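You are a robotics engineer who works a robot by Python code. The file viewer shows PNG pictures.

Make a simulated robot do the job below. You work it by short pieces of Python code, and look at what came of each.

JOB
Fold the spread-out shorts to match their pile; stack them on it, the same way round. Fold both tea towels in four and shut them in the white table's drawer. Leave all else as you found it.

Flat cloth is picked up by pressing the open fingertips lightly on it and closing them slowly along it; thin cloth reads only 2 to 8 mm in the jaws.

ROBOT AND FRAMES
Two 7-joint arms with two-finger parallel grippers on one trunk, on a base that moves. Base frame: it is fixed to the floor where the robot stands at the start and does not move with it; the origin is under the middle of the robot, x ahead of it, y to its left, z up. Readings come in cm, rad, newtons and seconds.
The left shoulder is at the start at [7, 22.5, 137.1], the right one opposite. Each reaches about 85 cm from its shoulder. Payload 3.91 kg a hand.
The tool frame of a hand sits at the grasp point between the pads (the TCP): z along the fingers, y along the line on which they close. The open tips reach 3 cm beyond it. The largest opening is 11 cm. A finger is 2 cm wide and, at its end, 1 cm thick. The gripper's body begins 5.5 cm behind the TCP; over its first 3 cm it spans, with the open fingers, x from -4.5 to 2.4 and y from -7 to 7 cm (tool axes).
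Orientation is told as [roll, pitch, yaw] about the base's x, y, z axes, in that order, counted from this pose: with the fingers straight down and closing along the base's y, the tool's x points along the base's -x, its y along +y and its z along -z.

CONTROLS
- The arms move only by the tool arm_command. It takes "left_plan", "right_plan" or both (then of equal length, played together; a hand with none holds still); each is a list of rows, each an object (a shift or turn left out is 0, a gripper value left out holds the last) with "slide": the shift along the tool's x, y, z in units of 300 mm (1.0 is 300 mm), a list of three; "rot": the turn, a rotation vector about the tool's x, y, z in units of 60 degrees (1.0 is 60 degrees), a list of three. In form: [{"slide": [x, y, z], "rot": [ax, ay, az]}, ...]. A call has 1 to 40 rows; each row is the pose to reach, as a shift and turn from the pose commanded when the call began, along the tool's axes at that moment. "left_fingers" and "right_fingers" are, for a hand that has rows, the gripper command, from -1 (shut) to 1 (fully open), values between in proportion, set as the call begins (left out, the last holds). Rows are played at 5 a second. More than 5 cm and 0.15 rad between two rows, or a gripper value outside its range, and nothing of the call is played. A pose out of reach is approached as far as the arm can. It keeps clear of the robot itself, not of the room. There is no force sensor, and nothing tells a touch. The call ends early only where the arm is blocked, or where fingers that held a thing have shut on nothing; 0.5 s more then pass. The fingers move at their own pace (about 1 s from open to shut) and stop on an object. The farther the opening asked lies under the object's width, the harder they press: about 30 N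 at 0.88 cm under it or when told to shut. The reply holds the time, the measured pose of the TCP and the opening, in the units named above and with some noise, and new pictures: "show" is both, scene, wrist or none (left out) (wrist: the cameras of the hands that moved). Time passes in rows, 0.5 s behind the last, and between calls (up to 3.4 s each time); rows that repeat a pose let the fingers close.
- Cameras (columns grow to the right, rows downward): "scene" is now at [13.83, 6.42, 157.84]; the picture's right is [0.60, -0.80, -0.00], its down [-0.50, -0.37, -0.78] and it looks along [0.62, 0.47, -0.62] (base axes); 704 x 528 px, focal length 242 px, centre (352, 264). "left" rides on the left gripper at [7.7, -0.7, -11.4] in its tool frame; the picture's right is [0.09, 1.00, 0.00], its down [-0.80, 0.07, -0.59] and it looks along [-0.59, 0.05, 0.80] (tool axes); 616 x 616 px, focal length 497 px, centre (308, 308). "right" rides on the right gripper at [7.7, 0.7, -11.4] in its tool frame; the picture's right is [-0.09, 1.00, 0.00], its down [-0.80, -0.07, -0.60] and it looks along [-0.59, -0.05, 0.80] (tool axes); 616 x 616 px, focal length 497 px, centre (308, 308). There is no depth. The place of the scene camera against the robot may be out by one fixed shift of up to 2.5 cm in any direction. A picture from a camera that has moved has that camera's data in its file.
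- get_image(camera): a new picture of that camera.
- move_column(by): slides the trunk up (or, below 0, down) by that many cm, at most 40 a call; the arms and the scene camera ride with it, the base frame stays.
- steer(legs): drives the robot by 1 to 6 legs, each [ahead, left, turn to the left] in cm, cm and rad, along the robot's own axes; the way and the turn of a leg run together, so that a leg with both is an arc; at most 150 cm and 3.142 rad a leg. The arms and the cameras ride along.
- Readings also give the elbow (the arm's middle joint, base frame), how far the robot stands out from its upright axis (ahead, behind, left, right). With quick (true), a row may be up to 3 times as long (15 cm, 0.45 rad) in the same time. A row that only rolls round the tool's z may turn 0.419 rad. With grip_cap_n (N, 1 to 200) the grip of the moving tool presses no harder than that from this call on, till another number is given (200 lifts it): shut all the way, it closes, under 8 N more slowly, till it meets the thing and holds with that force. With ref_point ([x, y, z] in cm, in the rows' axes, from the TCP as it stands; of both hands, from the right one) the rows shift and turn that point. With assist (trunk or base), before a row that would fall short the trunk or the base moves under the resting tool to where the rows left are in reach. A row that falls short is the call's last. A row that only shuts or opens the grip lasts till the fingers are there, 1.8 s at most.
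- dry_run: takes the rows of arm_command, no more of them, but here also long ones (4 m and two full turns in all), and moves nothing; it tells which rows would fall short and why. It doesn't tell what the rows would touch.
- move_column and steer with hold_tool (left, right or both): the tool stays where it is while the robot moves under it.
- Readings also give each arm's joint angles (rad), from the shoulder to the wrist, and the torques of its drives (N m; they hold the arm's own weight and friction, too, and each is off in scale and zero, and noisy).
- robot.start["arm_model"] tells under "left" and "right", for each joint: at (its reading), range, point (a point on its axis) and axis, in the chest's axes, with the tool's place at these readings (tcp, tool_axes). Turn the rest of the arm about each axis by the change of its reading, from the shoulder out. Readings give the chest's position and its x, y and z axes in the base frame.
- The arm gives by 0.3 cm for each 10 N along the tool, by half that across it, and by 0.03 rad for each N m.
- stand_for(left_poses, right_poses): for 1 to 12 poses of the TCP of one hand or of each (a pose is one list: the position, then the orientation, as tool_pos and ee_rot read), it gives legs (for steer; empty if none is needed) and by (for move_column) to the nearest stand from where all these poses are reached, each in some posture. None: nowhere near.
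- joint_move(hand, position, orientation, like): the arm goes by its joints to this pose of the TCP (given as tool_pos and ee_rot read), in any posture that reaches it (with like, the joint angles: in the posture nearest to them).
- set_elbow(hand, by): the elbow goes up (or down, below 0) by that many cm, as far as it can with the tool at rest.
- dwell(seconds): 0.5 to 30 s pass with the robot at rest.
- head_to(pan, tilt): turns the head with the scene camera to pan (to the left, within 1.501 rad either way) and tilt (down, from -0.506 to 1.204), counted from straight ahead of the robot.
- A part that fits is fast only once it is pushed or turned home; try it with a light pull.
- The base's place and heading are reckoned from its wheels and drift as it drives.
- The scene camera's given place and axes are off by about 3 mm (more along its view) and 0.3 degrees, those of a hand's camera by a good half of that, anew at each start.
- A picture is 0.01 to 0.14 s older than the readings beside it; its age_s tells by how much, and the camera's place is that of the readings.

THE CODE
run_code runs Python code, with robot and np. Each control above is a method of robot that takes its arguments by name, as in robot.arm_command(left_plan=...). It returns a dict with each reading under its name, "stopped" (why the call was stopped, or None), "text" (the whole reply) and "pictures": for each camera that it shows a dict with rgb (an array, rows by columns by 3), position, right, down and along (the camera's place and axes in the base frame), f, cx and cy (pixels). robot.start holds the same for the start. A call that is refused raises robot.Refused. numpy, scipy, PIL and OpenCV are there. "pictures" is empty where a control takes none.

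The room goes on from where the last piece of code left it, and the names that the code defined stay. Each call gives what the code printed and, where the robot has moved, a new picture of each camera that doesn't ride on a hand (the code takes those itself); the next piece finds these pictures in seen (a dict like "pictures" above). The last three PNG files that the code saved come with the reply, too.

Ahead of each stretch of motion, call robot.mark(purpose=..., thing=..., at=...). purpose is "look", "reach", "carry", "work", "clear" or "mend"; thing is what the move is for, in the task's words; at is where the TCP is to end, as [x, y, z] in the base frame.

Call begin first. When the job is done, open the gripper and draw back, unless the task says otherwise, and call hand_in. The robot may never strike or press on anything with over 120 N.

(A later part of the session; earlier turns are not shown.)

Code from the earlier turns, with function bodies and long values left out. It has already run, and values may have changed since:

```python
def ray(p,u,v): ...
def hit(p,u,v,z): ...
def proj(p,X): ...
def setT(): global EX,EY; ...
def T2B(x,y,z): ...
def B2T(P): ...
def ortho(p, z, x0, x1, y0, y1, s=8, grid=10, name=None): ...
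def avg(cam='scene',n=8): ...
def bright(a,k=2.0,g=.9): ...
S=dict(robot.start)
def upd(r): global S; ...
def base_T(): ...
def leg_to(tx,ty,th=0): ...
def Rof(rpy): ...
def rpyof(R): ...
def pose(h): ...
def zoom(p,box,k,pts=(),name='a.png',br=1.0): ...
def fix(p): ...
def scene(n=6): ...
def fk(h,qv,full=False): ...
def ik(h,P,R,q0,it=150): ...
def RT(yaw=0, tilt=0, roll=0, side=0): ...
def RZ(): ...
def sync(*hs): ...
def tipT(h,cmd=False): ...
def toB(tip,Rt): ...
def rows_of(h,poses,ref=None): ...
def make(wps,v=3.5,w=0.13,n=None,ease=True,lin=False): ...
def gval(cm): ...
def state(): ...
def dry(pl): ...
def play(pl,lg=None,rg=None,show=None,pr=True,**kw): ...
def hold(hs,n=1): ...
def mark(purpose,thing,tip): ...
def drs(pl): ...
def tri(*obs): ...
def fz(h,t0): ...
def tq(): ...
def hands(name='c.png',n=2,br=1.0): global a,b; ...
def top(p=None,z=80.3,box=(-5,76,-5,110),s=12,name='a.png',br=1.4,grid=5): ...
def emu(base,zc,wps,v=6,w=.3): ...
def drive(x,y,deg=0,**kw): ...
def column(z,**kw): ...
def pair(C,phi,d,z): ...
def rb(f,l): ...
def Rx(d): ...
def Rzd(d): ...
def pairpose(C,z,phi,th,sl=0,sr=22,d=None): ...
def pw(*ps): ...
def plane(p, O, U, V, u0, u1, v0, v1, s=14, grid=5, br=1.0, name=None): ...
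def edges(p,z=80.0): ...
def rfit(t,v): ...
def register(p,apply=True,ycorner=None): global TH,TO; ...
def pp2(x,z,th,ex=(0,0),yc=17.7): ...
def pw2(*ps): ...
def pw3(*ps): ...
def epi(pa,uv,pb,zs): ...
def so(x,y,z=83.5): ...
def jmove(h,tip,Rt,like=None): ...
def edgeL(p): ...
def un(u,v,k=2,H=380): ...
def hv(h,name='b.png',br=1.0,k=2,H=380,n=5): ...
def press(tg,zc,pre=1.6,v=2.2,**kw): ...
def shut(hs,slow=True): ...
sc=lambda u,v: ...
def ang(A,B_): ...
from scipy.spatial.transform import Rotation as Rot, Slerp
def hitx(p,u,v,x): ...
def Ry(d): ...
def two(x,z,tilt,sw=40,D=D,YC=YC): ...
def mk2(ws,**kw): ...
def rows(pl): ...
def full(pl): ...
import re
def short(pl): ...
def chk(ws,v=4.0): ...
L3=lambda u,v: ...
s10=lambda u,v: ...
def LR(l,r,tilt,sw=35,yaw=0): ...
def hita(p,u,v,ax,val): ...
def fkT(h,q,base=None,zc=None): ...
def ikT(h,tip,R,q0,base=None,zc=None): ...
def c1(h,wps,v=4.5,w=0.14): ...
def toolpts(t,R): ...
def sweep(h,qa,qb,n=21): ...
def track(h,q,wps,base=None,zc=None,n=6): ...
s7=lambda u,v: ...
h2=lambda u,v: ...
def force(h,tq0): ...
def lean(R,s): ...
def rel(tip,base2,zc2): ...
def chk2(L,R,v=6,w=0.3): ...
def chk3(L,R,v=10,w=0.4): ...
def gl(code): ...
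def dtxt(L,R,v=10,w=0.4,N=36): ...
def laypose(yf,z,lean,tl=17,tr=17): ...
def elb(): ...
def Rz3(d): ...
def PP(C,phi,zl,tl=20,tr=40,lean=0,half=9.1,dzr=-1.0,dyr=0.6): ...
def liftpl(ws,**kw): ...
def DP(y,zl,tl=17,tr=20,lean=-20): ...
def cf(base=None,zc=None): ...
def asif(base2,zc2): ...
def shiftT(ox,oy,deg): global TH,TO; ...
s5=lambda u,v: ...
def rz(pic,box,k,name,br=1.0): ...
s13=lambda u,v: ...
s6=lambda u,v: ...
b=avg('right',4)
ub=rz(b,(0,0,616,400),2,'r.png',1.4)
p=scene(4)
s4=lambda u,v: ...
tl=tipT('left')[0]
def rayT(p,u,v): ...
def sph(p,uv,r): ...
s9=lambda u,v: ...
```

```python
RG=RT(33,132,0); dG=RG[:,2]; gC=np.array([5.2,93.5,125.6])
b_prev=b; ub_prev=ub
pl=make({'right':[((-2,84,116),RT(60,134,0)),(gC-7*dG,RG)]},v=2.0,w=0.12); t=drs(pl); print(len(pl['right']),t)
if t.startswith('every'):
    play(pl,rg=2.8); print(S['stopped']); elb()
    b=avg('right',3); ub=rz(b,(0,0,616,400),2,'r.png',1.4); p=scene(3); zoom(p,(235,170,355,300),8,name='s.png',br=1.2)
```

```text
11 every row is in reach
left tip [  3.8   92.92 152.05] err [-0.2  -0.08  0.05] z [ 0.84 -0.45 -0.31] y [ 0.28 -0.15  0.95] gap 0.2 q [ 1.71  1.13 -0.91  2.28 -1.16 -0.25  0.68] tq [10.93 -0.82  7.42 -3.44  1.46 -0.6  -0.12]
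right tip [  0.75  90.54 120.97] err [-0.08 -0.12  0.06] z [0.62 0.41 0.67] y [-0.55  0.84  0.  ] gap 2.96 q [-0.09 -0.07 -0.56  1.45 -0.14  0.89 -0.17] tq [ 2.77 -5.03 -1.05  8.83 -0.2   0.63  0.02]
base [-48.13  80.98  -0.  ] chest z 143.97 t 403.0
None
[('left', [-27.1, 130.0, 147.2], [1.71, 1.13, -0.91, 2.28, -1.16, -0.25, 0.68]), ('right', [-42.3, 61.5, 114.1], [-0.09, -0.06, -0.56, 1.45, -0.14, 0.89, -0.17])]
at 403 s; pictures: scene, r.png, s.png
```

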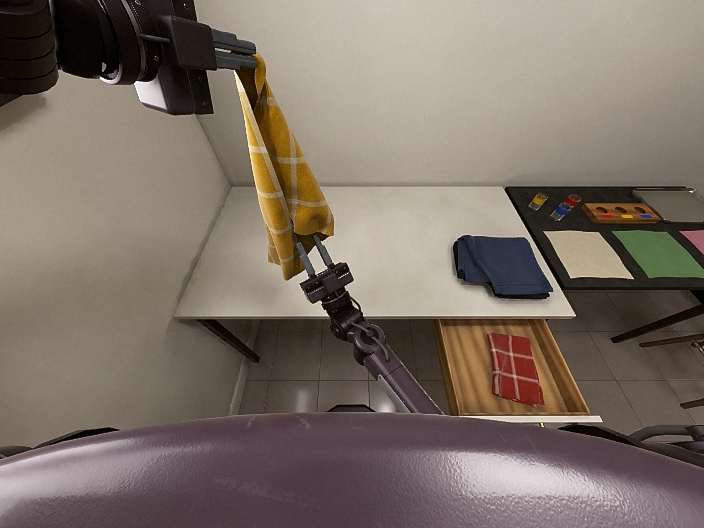

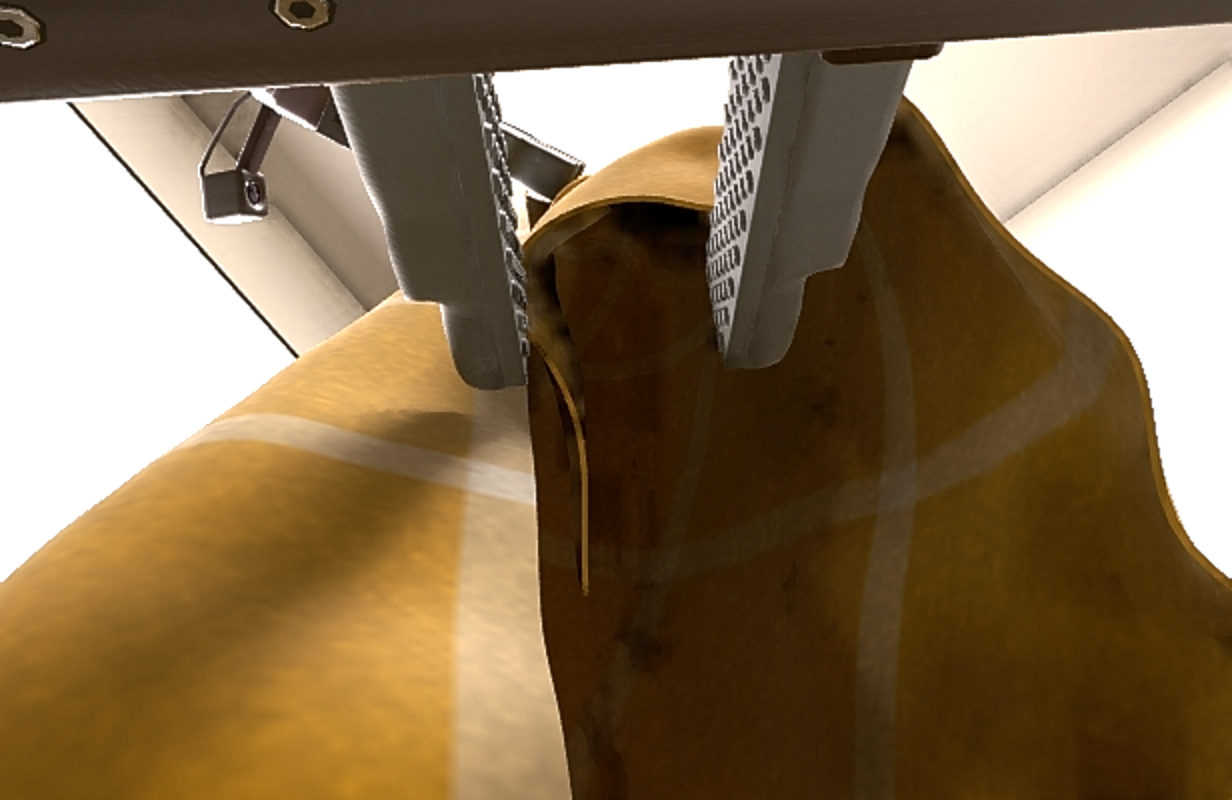

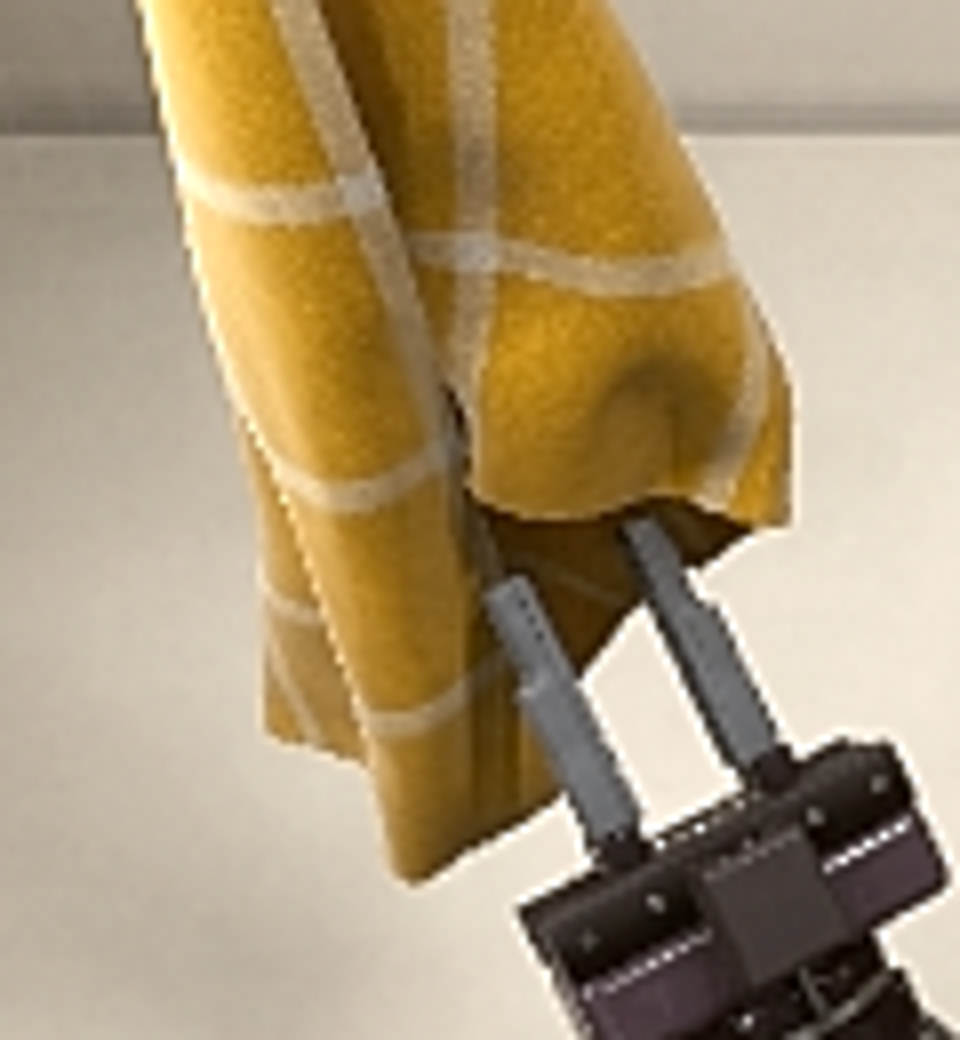

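```python
s8=lambda u,v:(235+u/8,170+v/8)
Cc,res_=tri((b,*ub(585,596)),(b_prev,*ub_prev(799,664))); print('C',Cc,res_)
E1a,res_=tri((b,*ub(531,490)),(p,*s8(515,655))); print('E1 s5',E1a,res_)
E1b,res_=tri((b,*ub(531,490)),(p,*s8(455,440))); print('E1 s4?',E1b,res_)
Rn=tipT('right')[1]; tn=tipT('right')[0]
lat=np.array([-np.sin(np.radians(33)),np.cos(np.radians(33)),0]); fw=np.array([np.cos(np.radians(33)),np.sin(np.radians(33)),0])
def loc(P): v=np.array(P)-tn; return np.round([v@fw,v@lat,v[2]],2)
print('C',loc(Cc),'E1',loc(E1a),loc(E1b))
for uv in ((585,596),(584,450),(560,370),(535,335),(527,250),(640,200)):
    print(uv,loc(hita(b,*ub(*uv),2,Cc[2]+0.2)))
for uv in ((528,390),(531,490),(545,650)):
    print('E1',uv,[loc(hita(b,*ub(*uv),2,z)).tolist() for z in (119,122,125)])
```

```text
C [  6.77  95.47 125.2 ] [array([ 0. , -0.6]), array([0.3, 0.3])]
E1 s5 [  0.32  92.4  116.95] [array([16.7, -4.1]), array([ 1.7, -0.8])]
E1 s4? [  2.98  93.86 122.71] [array([-3.3,  0.9]), array([-0.5,  0.2])]
C [7.73 0.86 4.23] E1 [ 0.65  1.79 -4.03] [3.68 1.57 1.74]
(585, 596) [7.84 0.85 4.43]
(584, 450) [4.33 0.64 4.43]
(560, 370) [2.46 1.03 4.43]
(535, 335) [1.63 1.49 4.43]
(527, 250) [-0.22  1.52  4.43]
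(640, 200) [-1.1  -0.87  4.43]
E1 (528, 390) [[0.12, 1.41, -1.97], [1.4, 1.56, 1.03], [2.67, 1.71, 4.03]]
E1 (531, 490) [[1.69, 1.49, -1.97], [3.31, 1.66, 1.03], [4.94, 1.83, 4.03]]
E1 (545, 650) [[4.36, 1.48, -1.97], [6.58, 1.65, 1.03], [8.8, 1.82, 4.03]]
at 403 s; pictures: none, as the robot has not moved
```

```python
G=lambda f_,l_,u_: tn+f_*fw+l_*lat+np.array([0,0,u_])
RG2=RT(36,132,0)
pl=make({'right':[(G(1.2,-1.3,0.5),RG),(G(5.3,-1.2,1.8),RG2),(G(6.2,0.6,2.7),RG2)]},v=1.1); t=drs(pl); print(len(pl['right']),t)
if t.startswith('every'):
    play(pl,pr=False); print(S['stopped'],loc(tipT('right')[0]))
    b_prev=b; ub_prev=ub
    b=avg('right',3); ub=rz(b,(0,0,616,400),2,'r.png',1.6); p=scene(3); zoom(p,(235,170,355,300),8,name='s.png',br=1.2)
```

```text
10 every row is in reach
None [6.04 0.48 2.8 ]
at 406 s; pictures: scene, r.png, s.png
```

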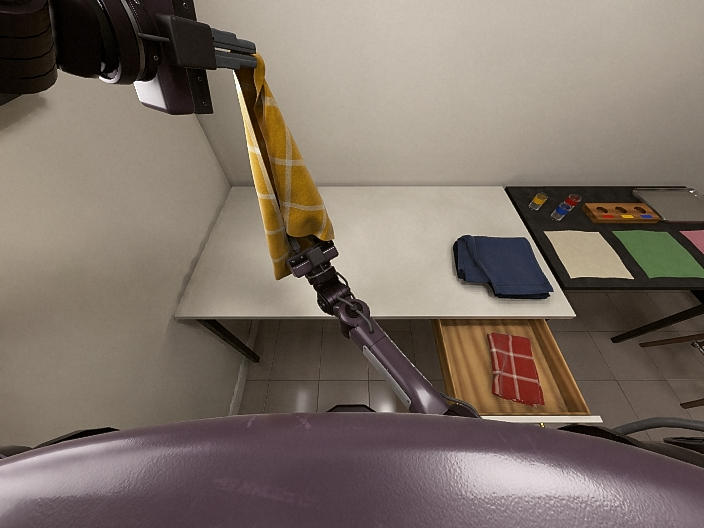

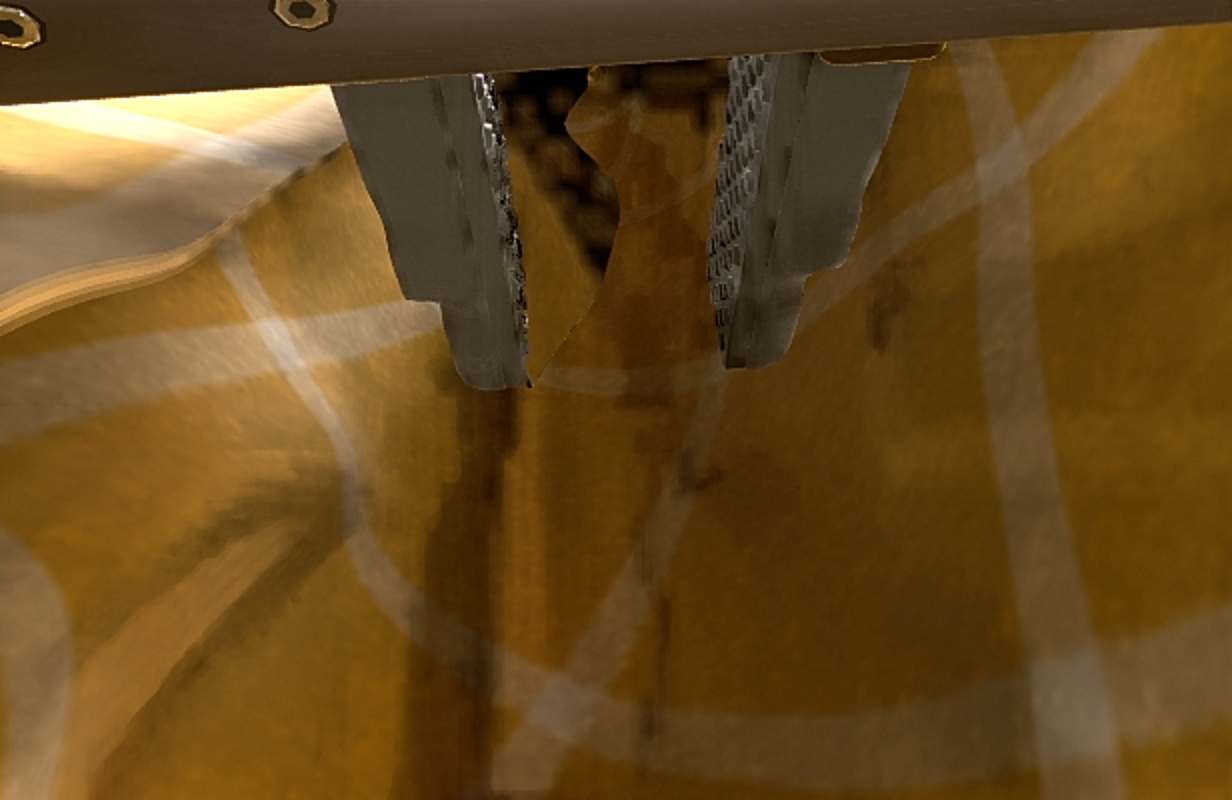

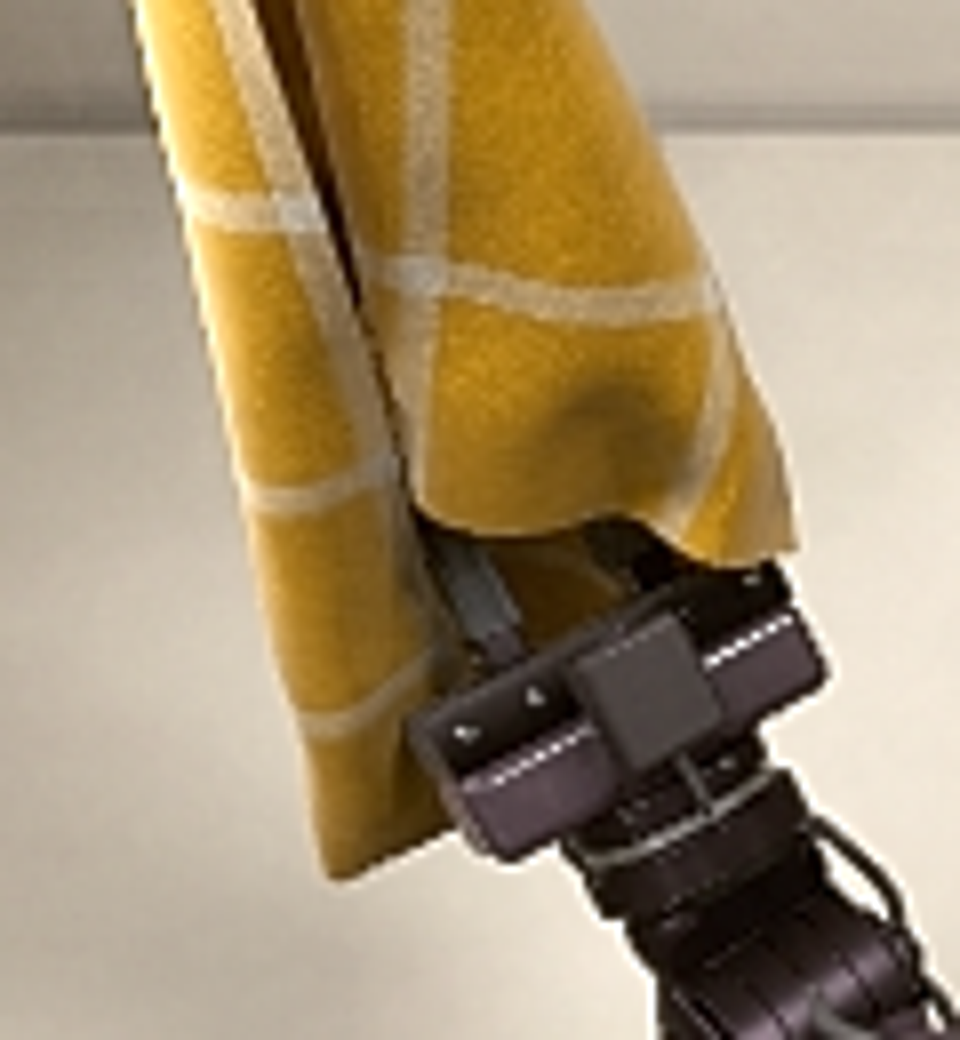

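```python
b=avg('right',4); ub=rz(b,(180,130,440,370),4,'r.png',2.2)
tn2=tipT('right')[0]
```

```text
at 407 s; pictures: r.png
```

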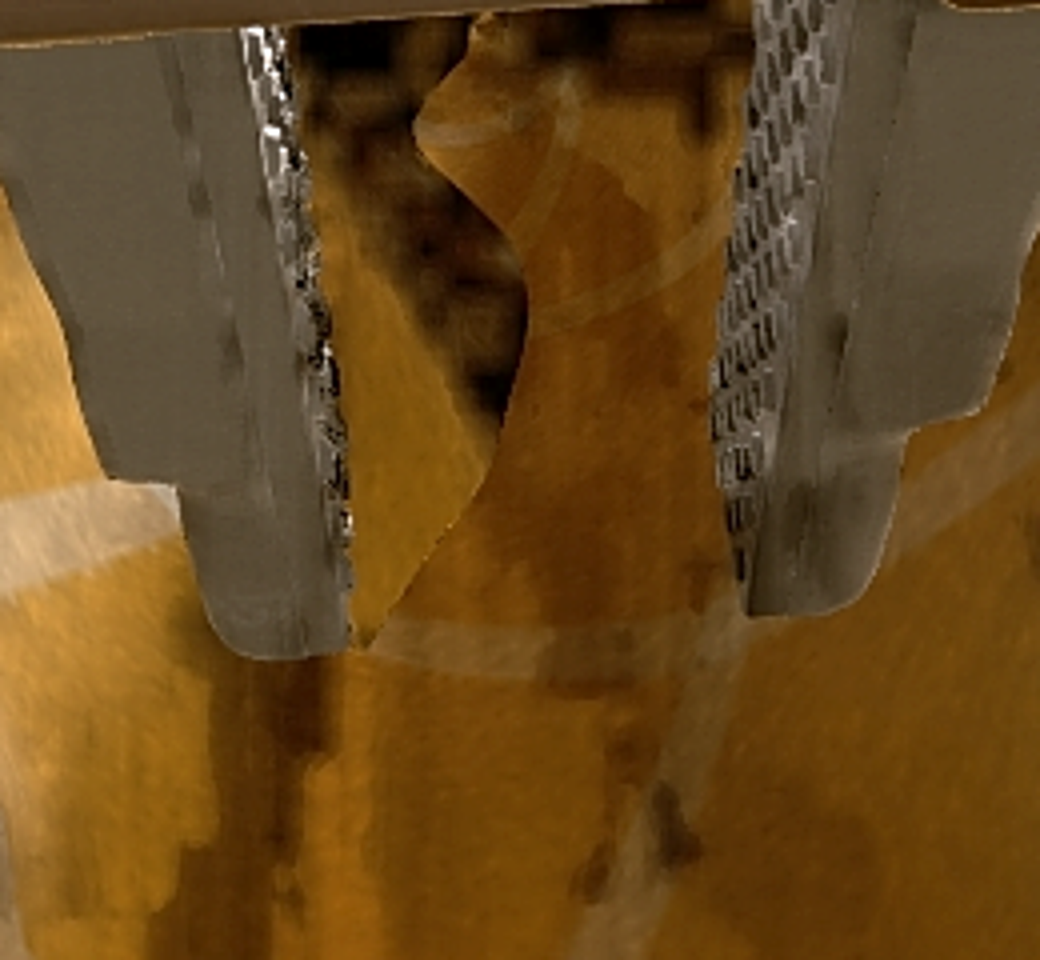

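```python
for z in (124.7,125.2,125.7): print(loc(hita(b,*ub(365,650),2,z)))
print(loc(tn2))
pl=make({'right':[(G(6.2,2.0,2.5),RG2)]},v=0.6); t=drs(pl)
if t.startswith('every'):
    play(pl,rg=4.4,pr=False); print(loc(tipT('right')[0]),S['right_finger_gap'])
    b=avg('right',3); ub=rz(b,(130,130,490,370),3,'r.png',2.2)
```

```text
[7.26 2.01 3.73]
[7.47 2.05 4.23]
[7.67 2.08 4.73]
[6.04 0.48 2.8 ]
[6.07 1.91 2.61] 4.36
at 408 s; pictures: scene, r.png
```

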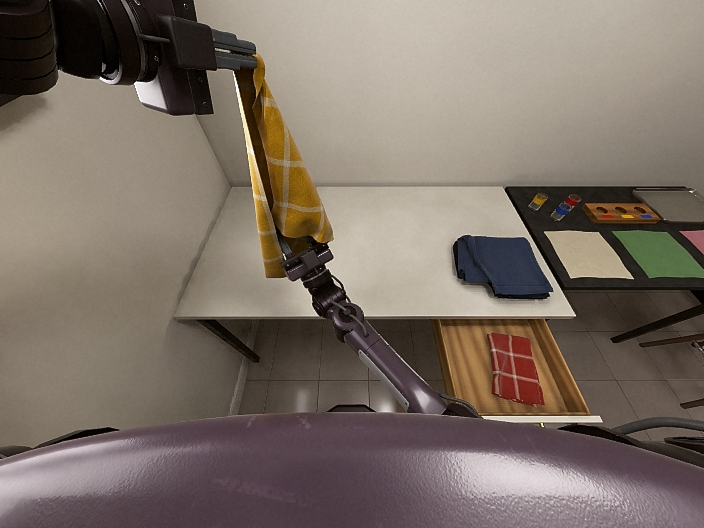

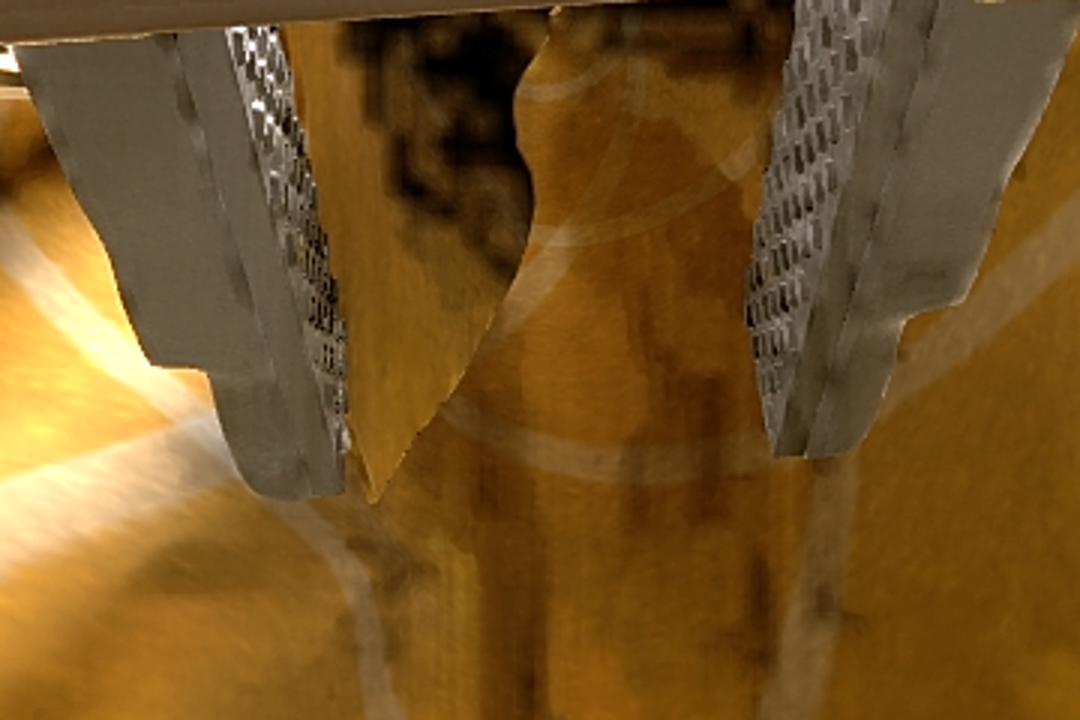

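```python
tc=tipT('right',True)[0] if False else G(6.2,2.0,2.5)
RG3=RT(53,132,0); piv=tc-7.5*RG2[:,2]; t3=piv+7.5*RG3[:,2]+0.6*fw
print(loc(t3))
pl=make({'right':[(t3,RG3)]},v=0.7,w=0.07); t=drs(pl); print(t)
if t.startswith('every'):
    play(pl,pr=False); print(loc(tipT('right')[0]))
    b_prev=b; ub_prev=ub
    b=avg('right',3); ub=rz(b,(130,130,490,370),3,'r.png',2.2); p=scene(3); zoom(p,(235,170,355,300),8,name='s.png',br=1.2)
```

```text
[6.47 3.61 2.5 ]
every row is in reach
[6.35 3.57 2.56]
at 412 s; pictures: scene, r.png, s.png
```

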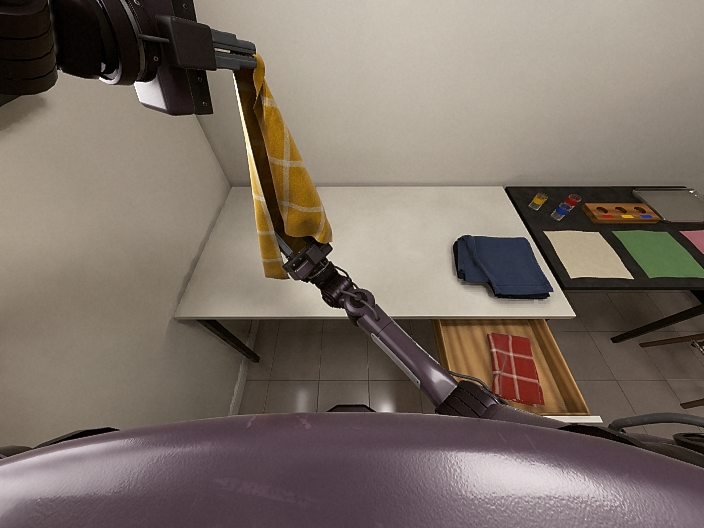

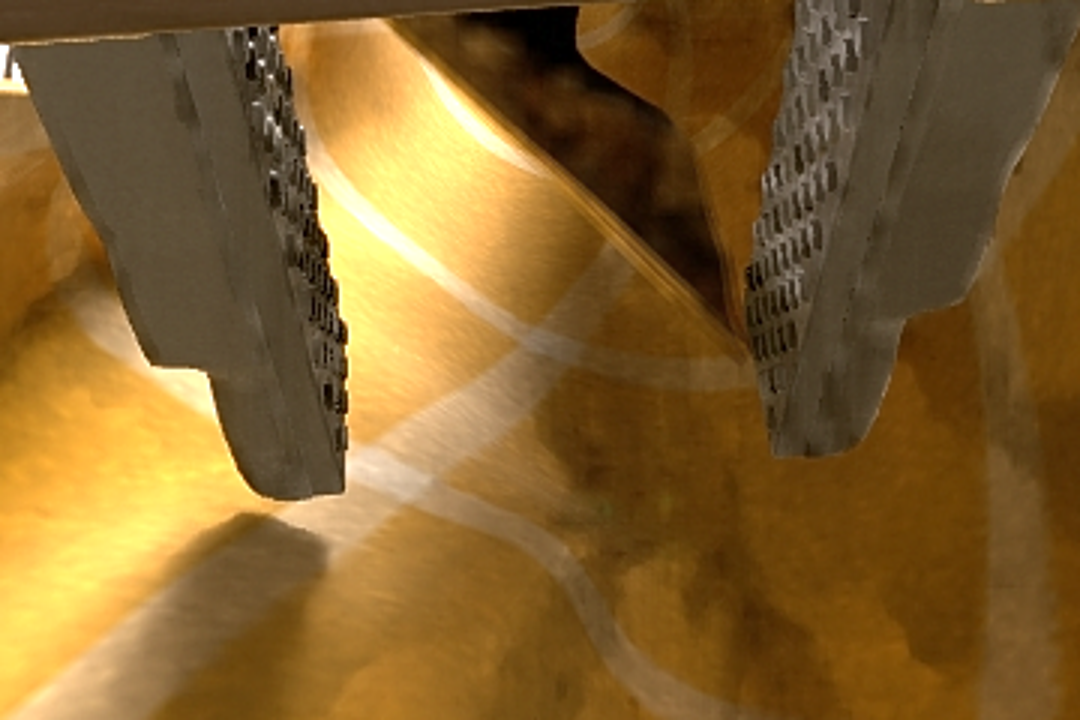

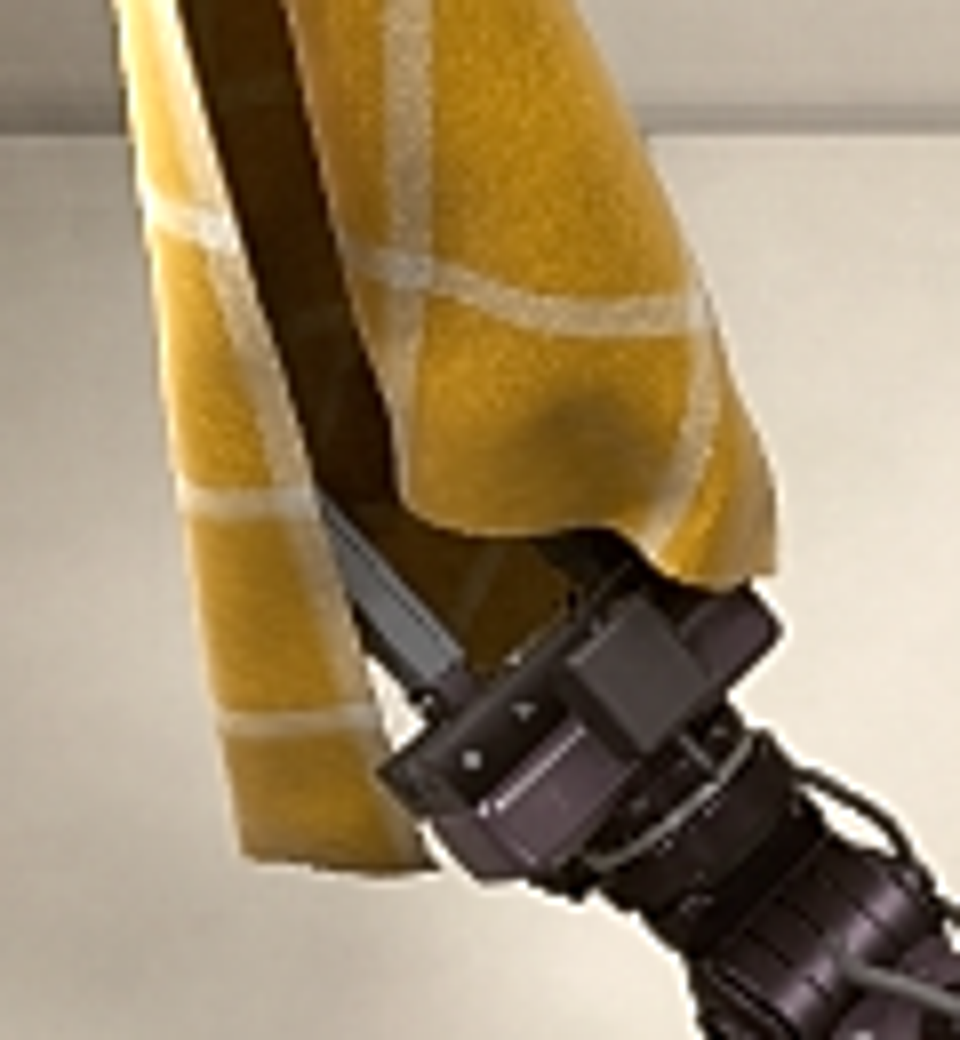

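```python
b=avg('right',3); ub=rz(b,(130,130,490,370),3,'r.png',2.0); p=scene(3); zoom(p,(235,170,355,300),8,name='s.png',br=1.2)
```

```text
at 413 s; pictures: r.png, s.png
```

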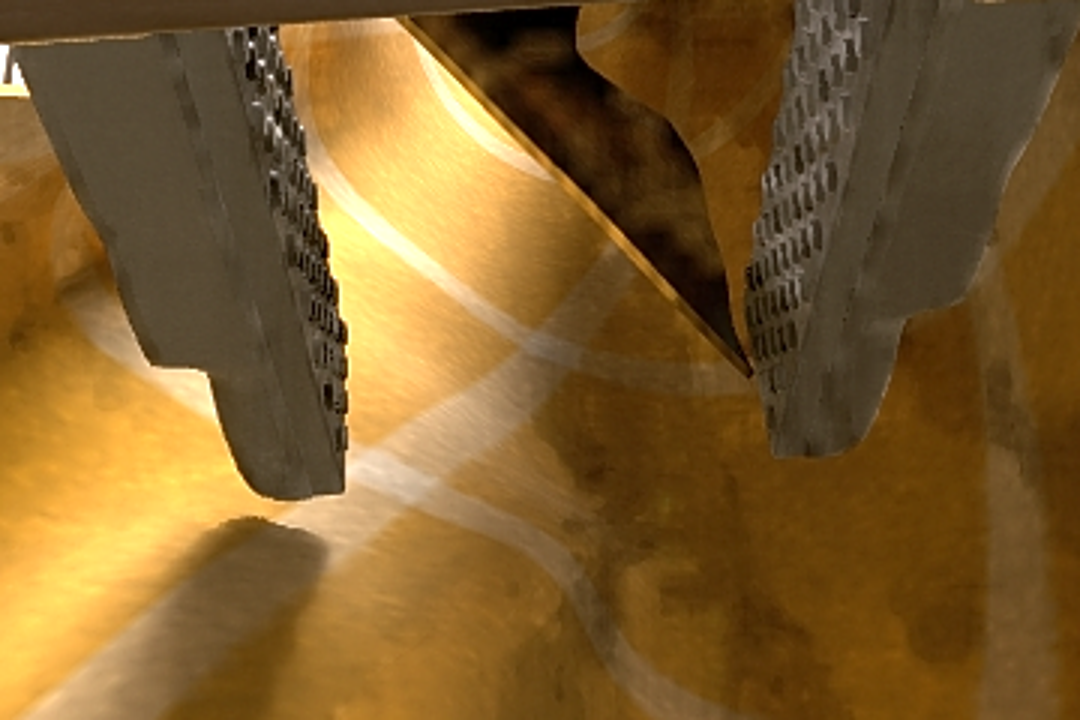

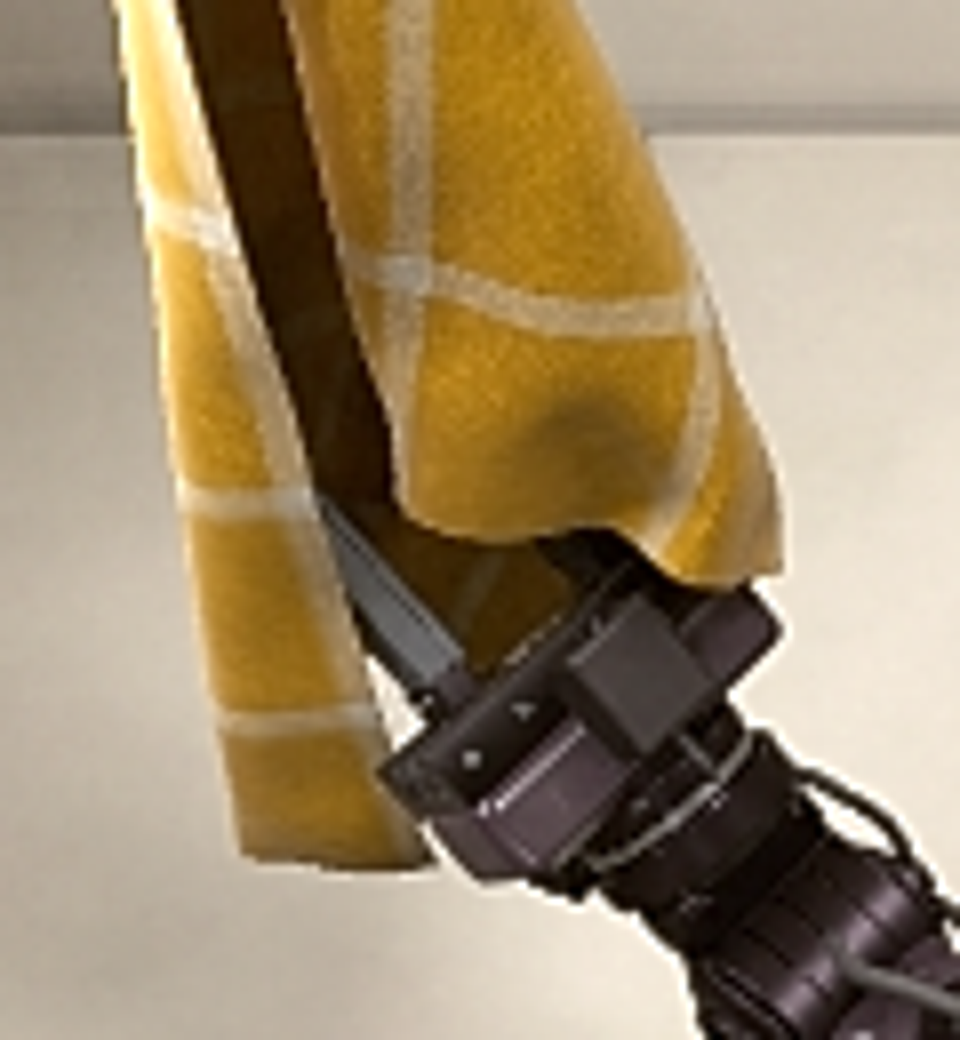

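```python
tn=tipT('right')[0].copy(); az=53
lat=np.array([-np.sin(np.radians(az)),np.cos(np.radians(az)),0]); fw=np.array([np.cos(np.radians(az)),np.sin(np.radians(az)),0])
for z in (124.6,125.2): print(z,[loc(hita(b,*ub(*uv),2,z)).tolist() for uv in ((750,376),(600,228),(402,20))])
G=lambda f_,l_,u_: tn+f_*fw+l_*lat+np.array([0,0,u_])
RG4=RT(46,132,0)
pl=make({'right':[(G(0,-1.0,0.2),RT(49,132,0)),(G(0.2,-1.15,3.5),RG4)]},v=0.9); t=drs(pl); print(t)
if t.startswith('every'):
    play(pl,pr=False); print(loc(tipT('right')[0]))
    b=avg('right',3); ub=rz(b,(130,130,490,370),3,'r.png',2.0); p=scene(3); zoom(p,(235,170,355,300),8,name='s.png',br=1.2)
```

```text
124.6 [[0.25, -2.47, 1.07], [-1.67, -0.8, 1.07], [-4.18, 1.26, 1.07]]
125.2 [[0.46, -2.59, 1.67], [-1.52, -0.85, 1.67], [-4.13, 1.28, 1.67]]
every row is in reach
[ 0.11 -1.17  3.6 ]
at 415 s; pictures: scene, r.png, s.png
```

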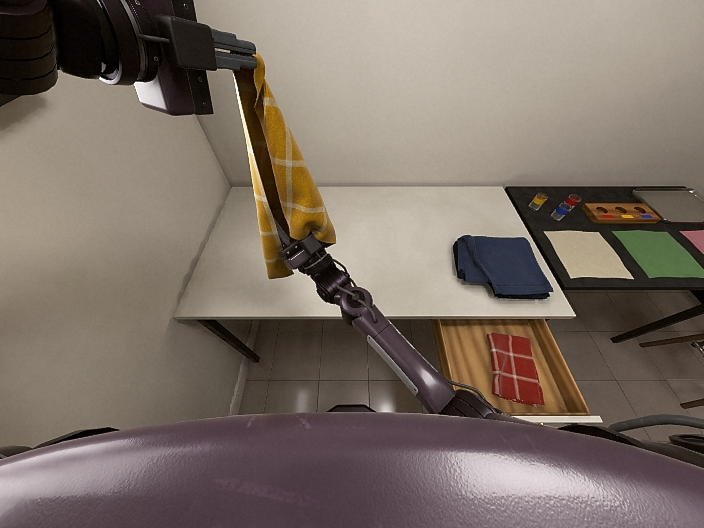

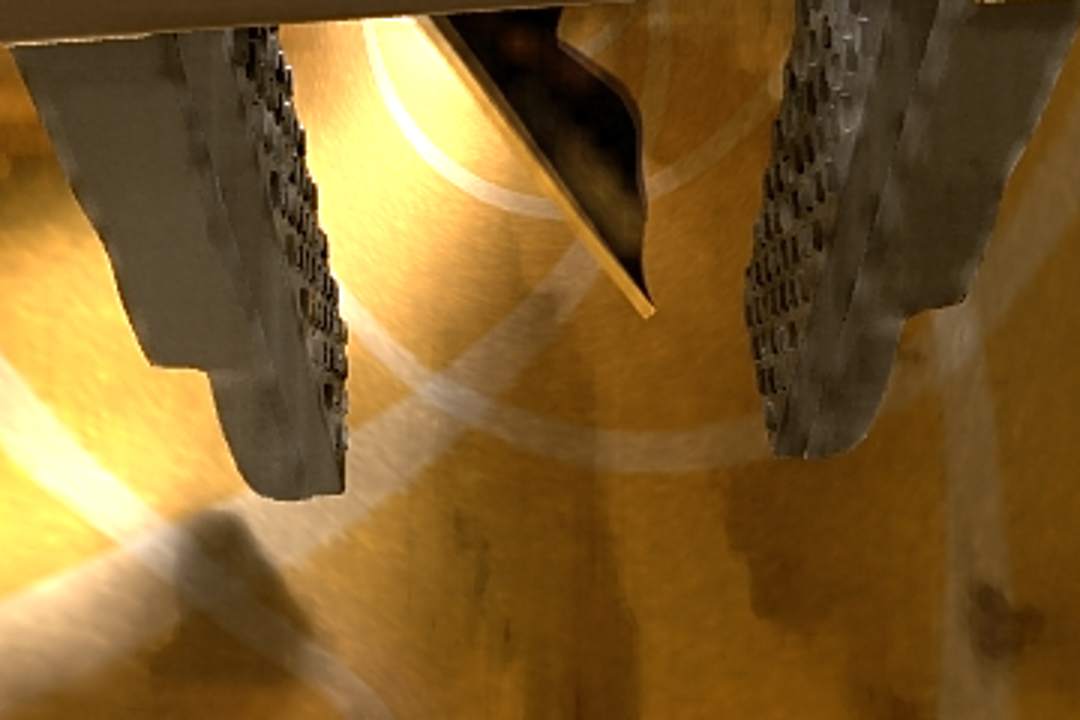

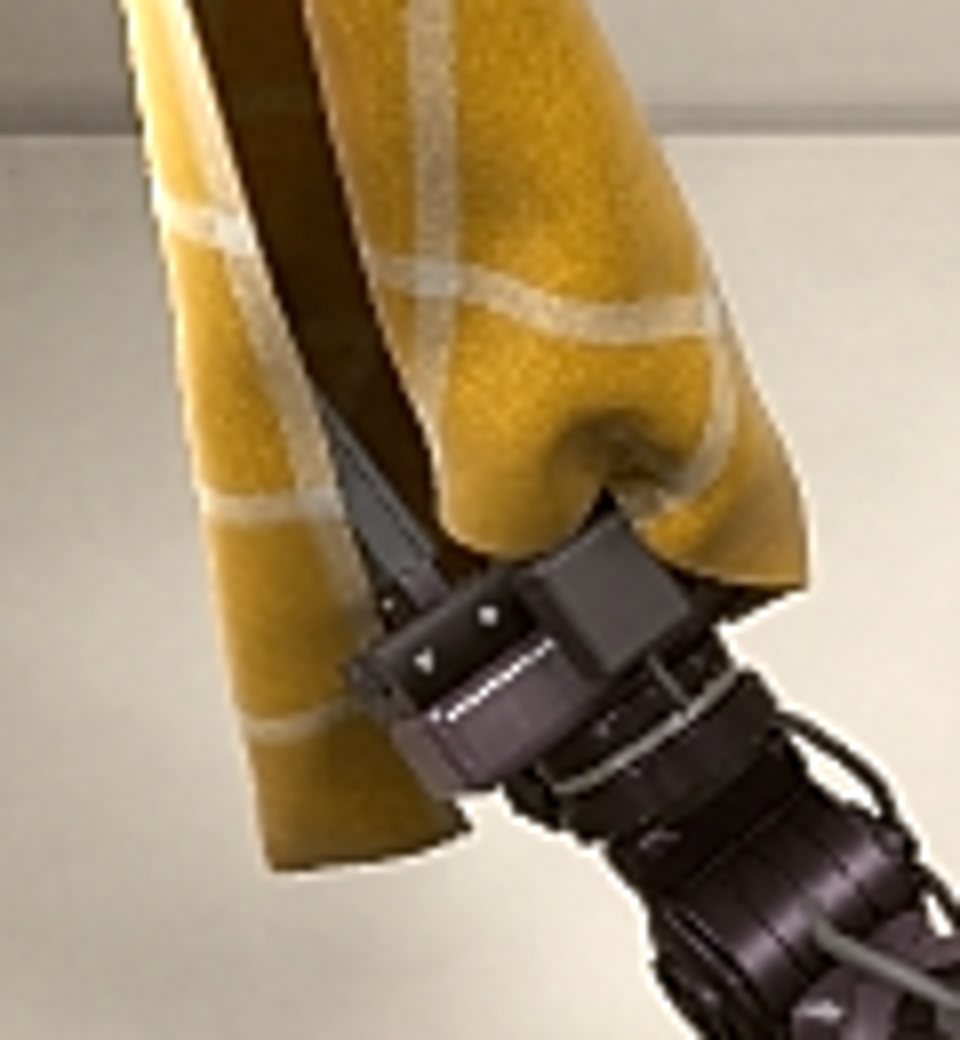

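```python
play(hold(('right',),4),rg=0,grip_cap_n=25)
b=avg('right',3); ub=rz(b,(130,130,490,370),3,'r.png',1.8); p=scene(3); zoom(p,(235,170,355,300),8,name='s.png',br=1.2)
```

```text
left tip [  3.8   92.95 152.05] err [-0.2  -0.05  0.05] z [ 0.84 -0.45 -0.31] y [ 0.28 -0.15  0.95] gap 0.2 q [ 1.71  1.13 -0.91  2.29 -1.16 -0.25  0.69] tq [10.48 -0.67  7.53 -3.49  1.49 -0.66 -0.11]
right tip [  5.09  96.33 127.11] err [-0.08 -0.14  0.07] z [0.52 0.53 0.67] y [-0.72  0.7  -0.  ] gap 0.18 q [ 0.17 -0.07 -0.66  1.39 -0.1   0.75  0.06] tq [ 5.44 -5.88  0.52  8.68  0.08  0.68  0.05]
base [-48.13  80.98  -0.  ] chest z 143.99 t 418.0
at 418 s; pictures: scene, r.png, s.png
```

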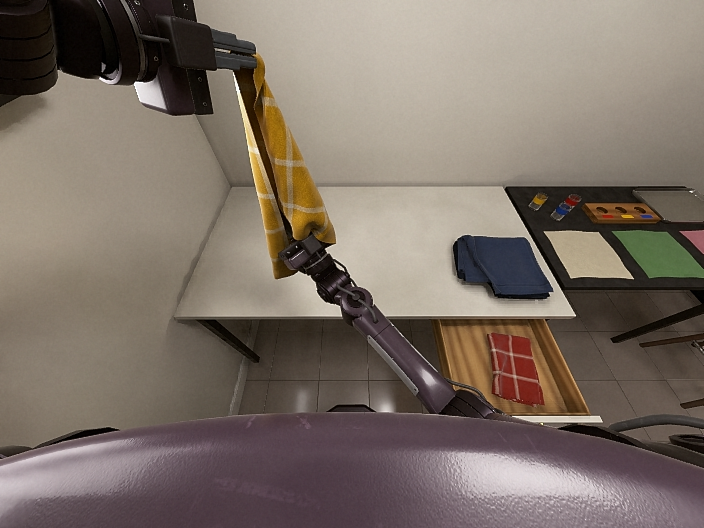

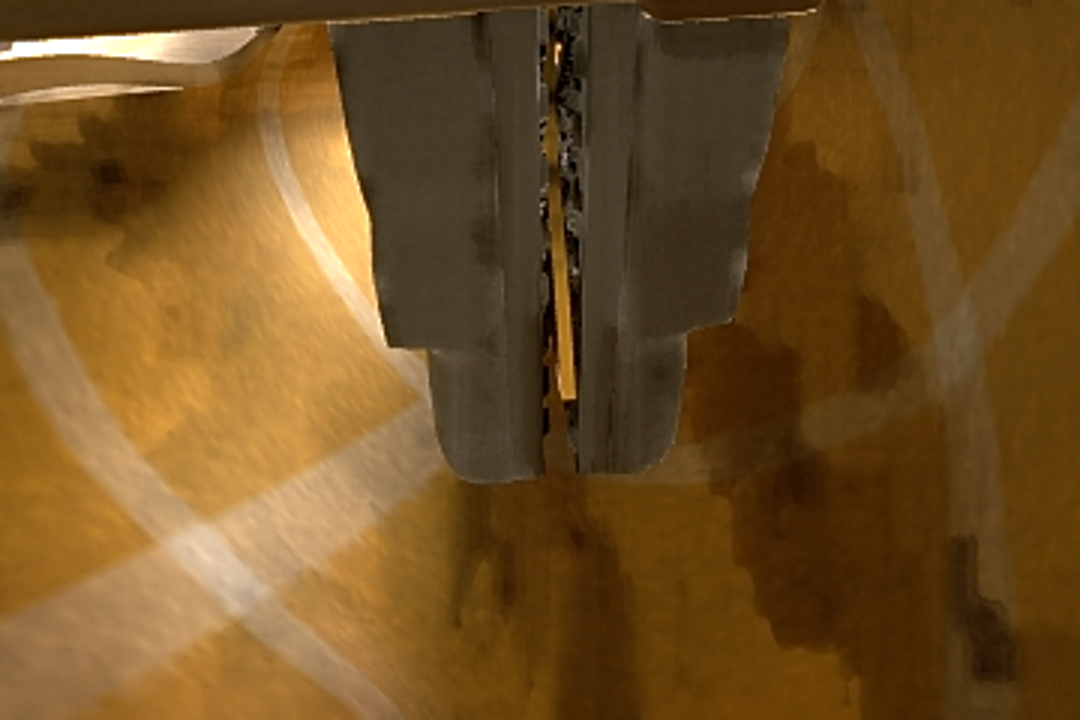

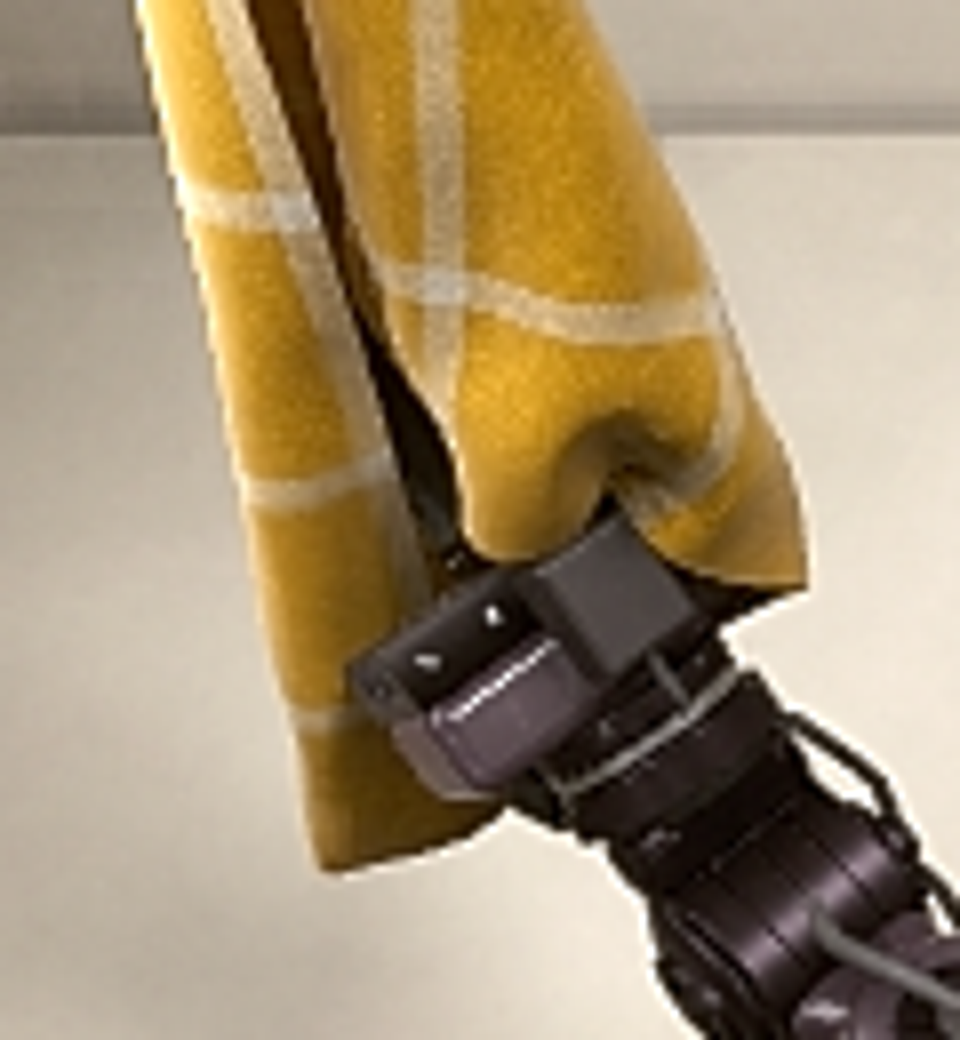

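```python
def LR2(l,r,tilt,swl=40,swr=65,tr=None):
    return (tuple(l),RT(0,tilt,-90)@Ry(-swl)),(tuple(r),RT(0,tilt if tr is None else tr,-90)@Ry(swr))
def Rt_z(d): return Rot.from_euler('z',d,degrees=True).as_matrix()
RLn=tipT('left')[1]
fin=LR2((3,94,130),(3,68,130),55,30,75)
Lw=[((3.8,93,151),RLn),((3.5,93.5,143),Slerp([0,1],Rot.from_matrix([RLn,fin[0][1]]))(0.4).as_matrix()),fin[0]]
Rw=[((-1,90,128.5),RT(50,125,0)@Rt_z(30)),((-1,77,130),RT(68,102,0)@Rt_z(85)),fin[1]]
print(np.round(Rw[1][1],2),np.round(fin[1][1],2),ang(Rw[1][1],fin[1][1]))
pl=make({'left':Lw,'right':Rw},v=2.4,w=0.12); print(len(pl['left']),re.sub(r'row (\d+), [\d, ]+',r'row \1.. ',drs(pl))[:400])
ol,m,e=track('left',np.array(S['left_joint angles']),Lw); orr,m2,e2=track('right',np.array(S['right_joint angles']),Rw)
print(np.round(ol[-1],2),np.round(fkT('left',ol[-1])[2][3]),np.round(orr[-1],2),np.round(fkT('right',orr[-1])[2][3]))
```

```text
[[-0.92 -0.16  0.37]
 [ 0.39 -0.16  0.91]
 [-0.09  0.97  0.21]] [[-0.79  0.57  0.21]
 [ 0.26  0.    0.97]
 [ 0.55  0.82 -0.15]] 45.196500612896024
26 every row is in reach
[ 1.22  1.4  -1.16  2.37 -0.63 -0.3   0.52] [-34. 132. 142.] [ 0.4   0.67  0.02  1.74 -1.36  0.41  2.85] [-30.  40. 123.]
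at 418 s; pictures: scene
```

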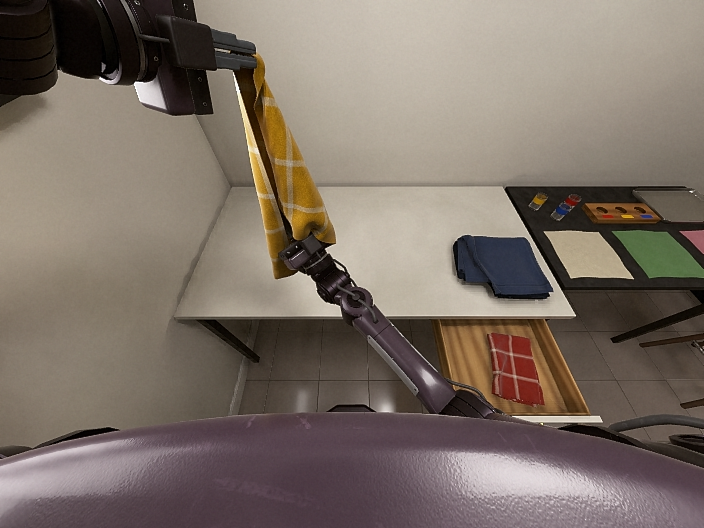

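```python
mark('work','yellow tea towel: spread it between the hands',(3,68,130))
play(pl); print(S['stopped']); elb()
```

```text
left tip [  2.65  93.   130.07] err [-0.35 -1.    0.07] z [ 0.7  -0.52 -0.49] y [ 0.57 -0.    0.82] gap 0.2 q [ 1.24  1.38 -1.19  2.39 -0.62 -0.31  0.53] tq [ 8.74  9.72  8.12 -5.2  -0.26 -3.   -0.14]
right tip [  2.76  68.37 130.11] err [-0.24  0.37  0.11] z [ 0.2   0.97 -0.14] y [0.57 0.   0.82] gap 0.2 q [ 0.39  0.76 -0.05  1.77 -1.26  0.49  2.89] tq [ 6.62  9.92 10.47  0.67  1.6  -0.39  0.03]
base [-48.13  80.98  -0.  ] chest z 144.0 t 423.8
None
[('left', [-33.8, 132.7, 142.4], [1.24, 1.38, -1.19, 2.39, -0.62, -0.31, 0.52]), ('right', [-31.1, 37.9, 124.6], [0.39, 0.76, -0.05, 1.77, -1.26, 0.49, 2.89])]
at 424 s; pictures: scene
```

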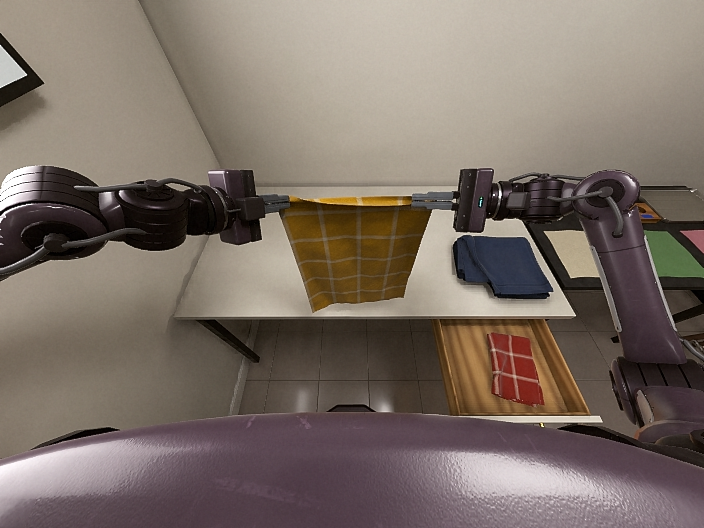

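```python
p=scene(3); zoom(p,(230,100,470,340),k=4,name='s.png'); hands('h.png')
```

```text
at 425 s; pictures: s.png, h.png
```

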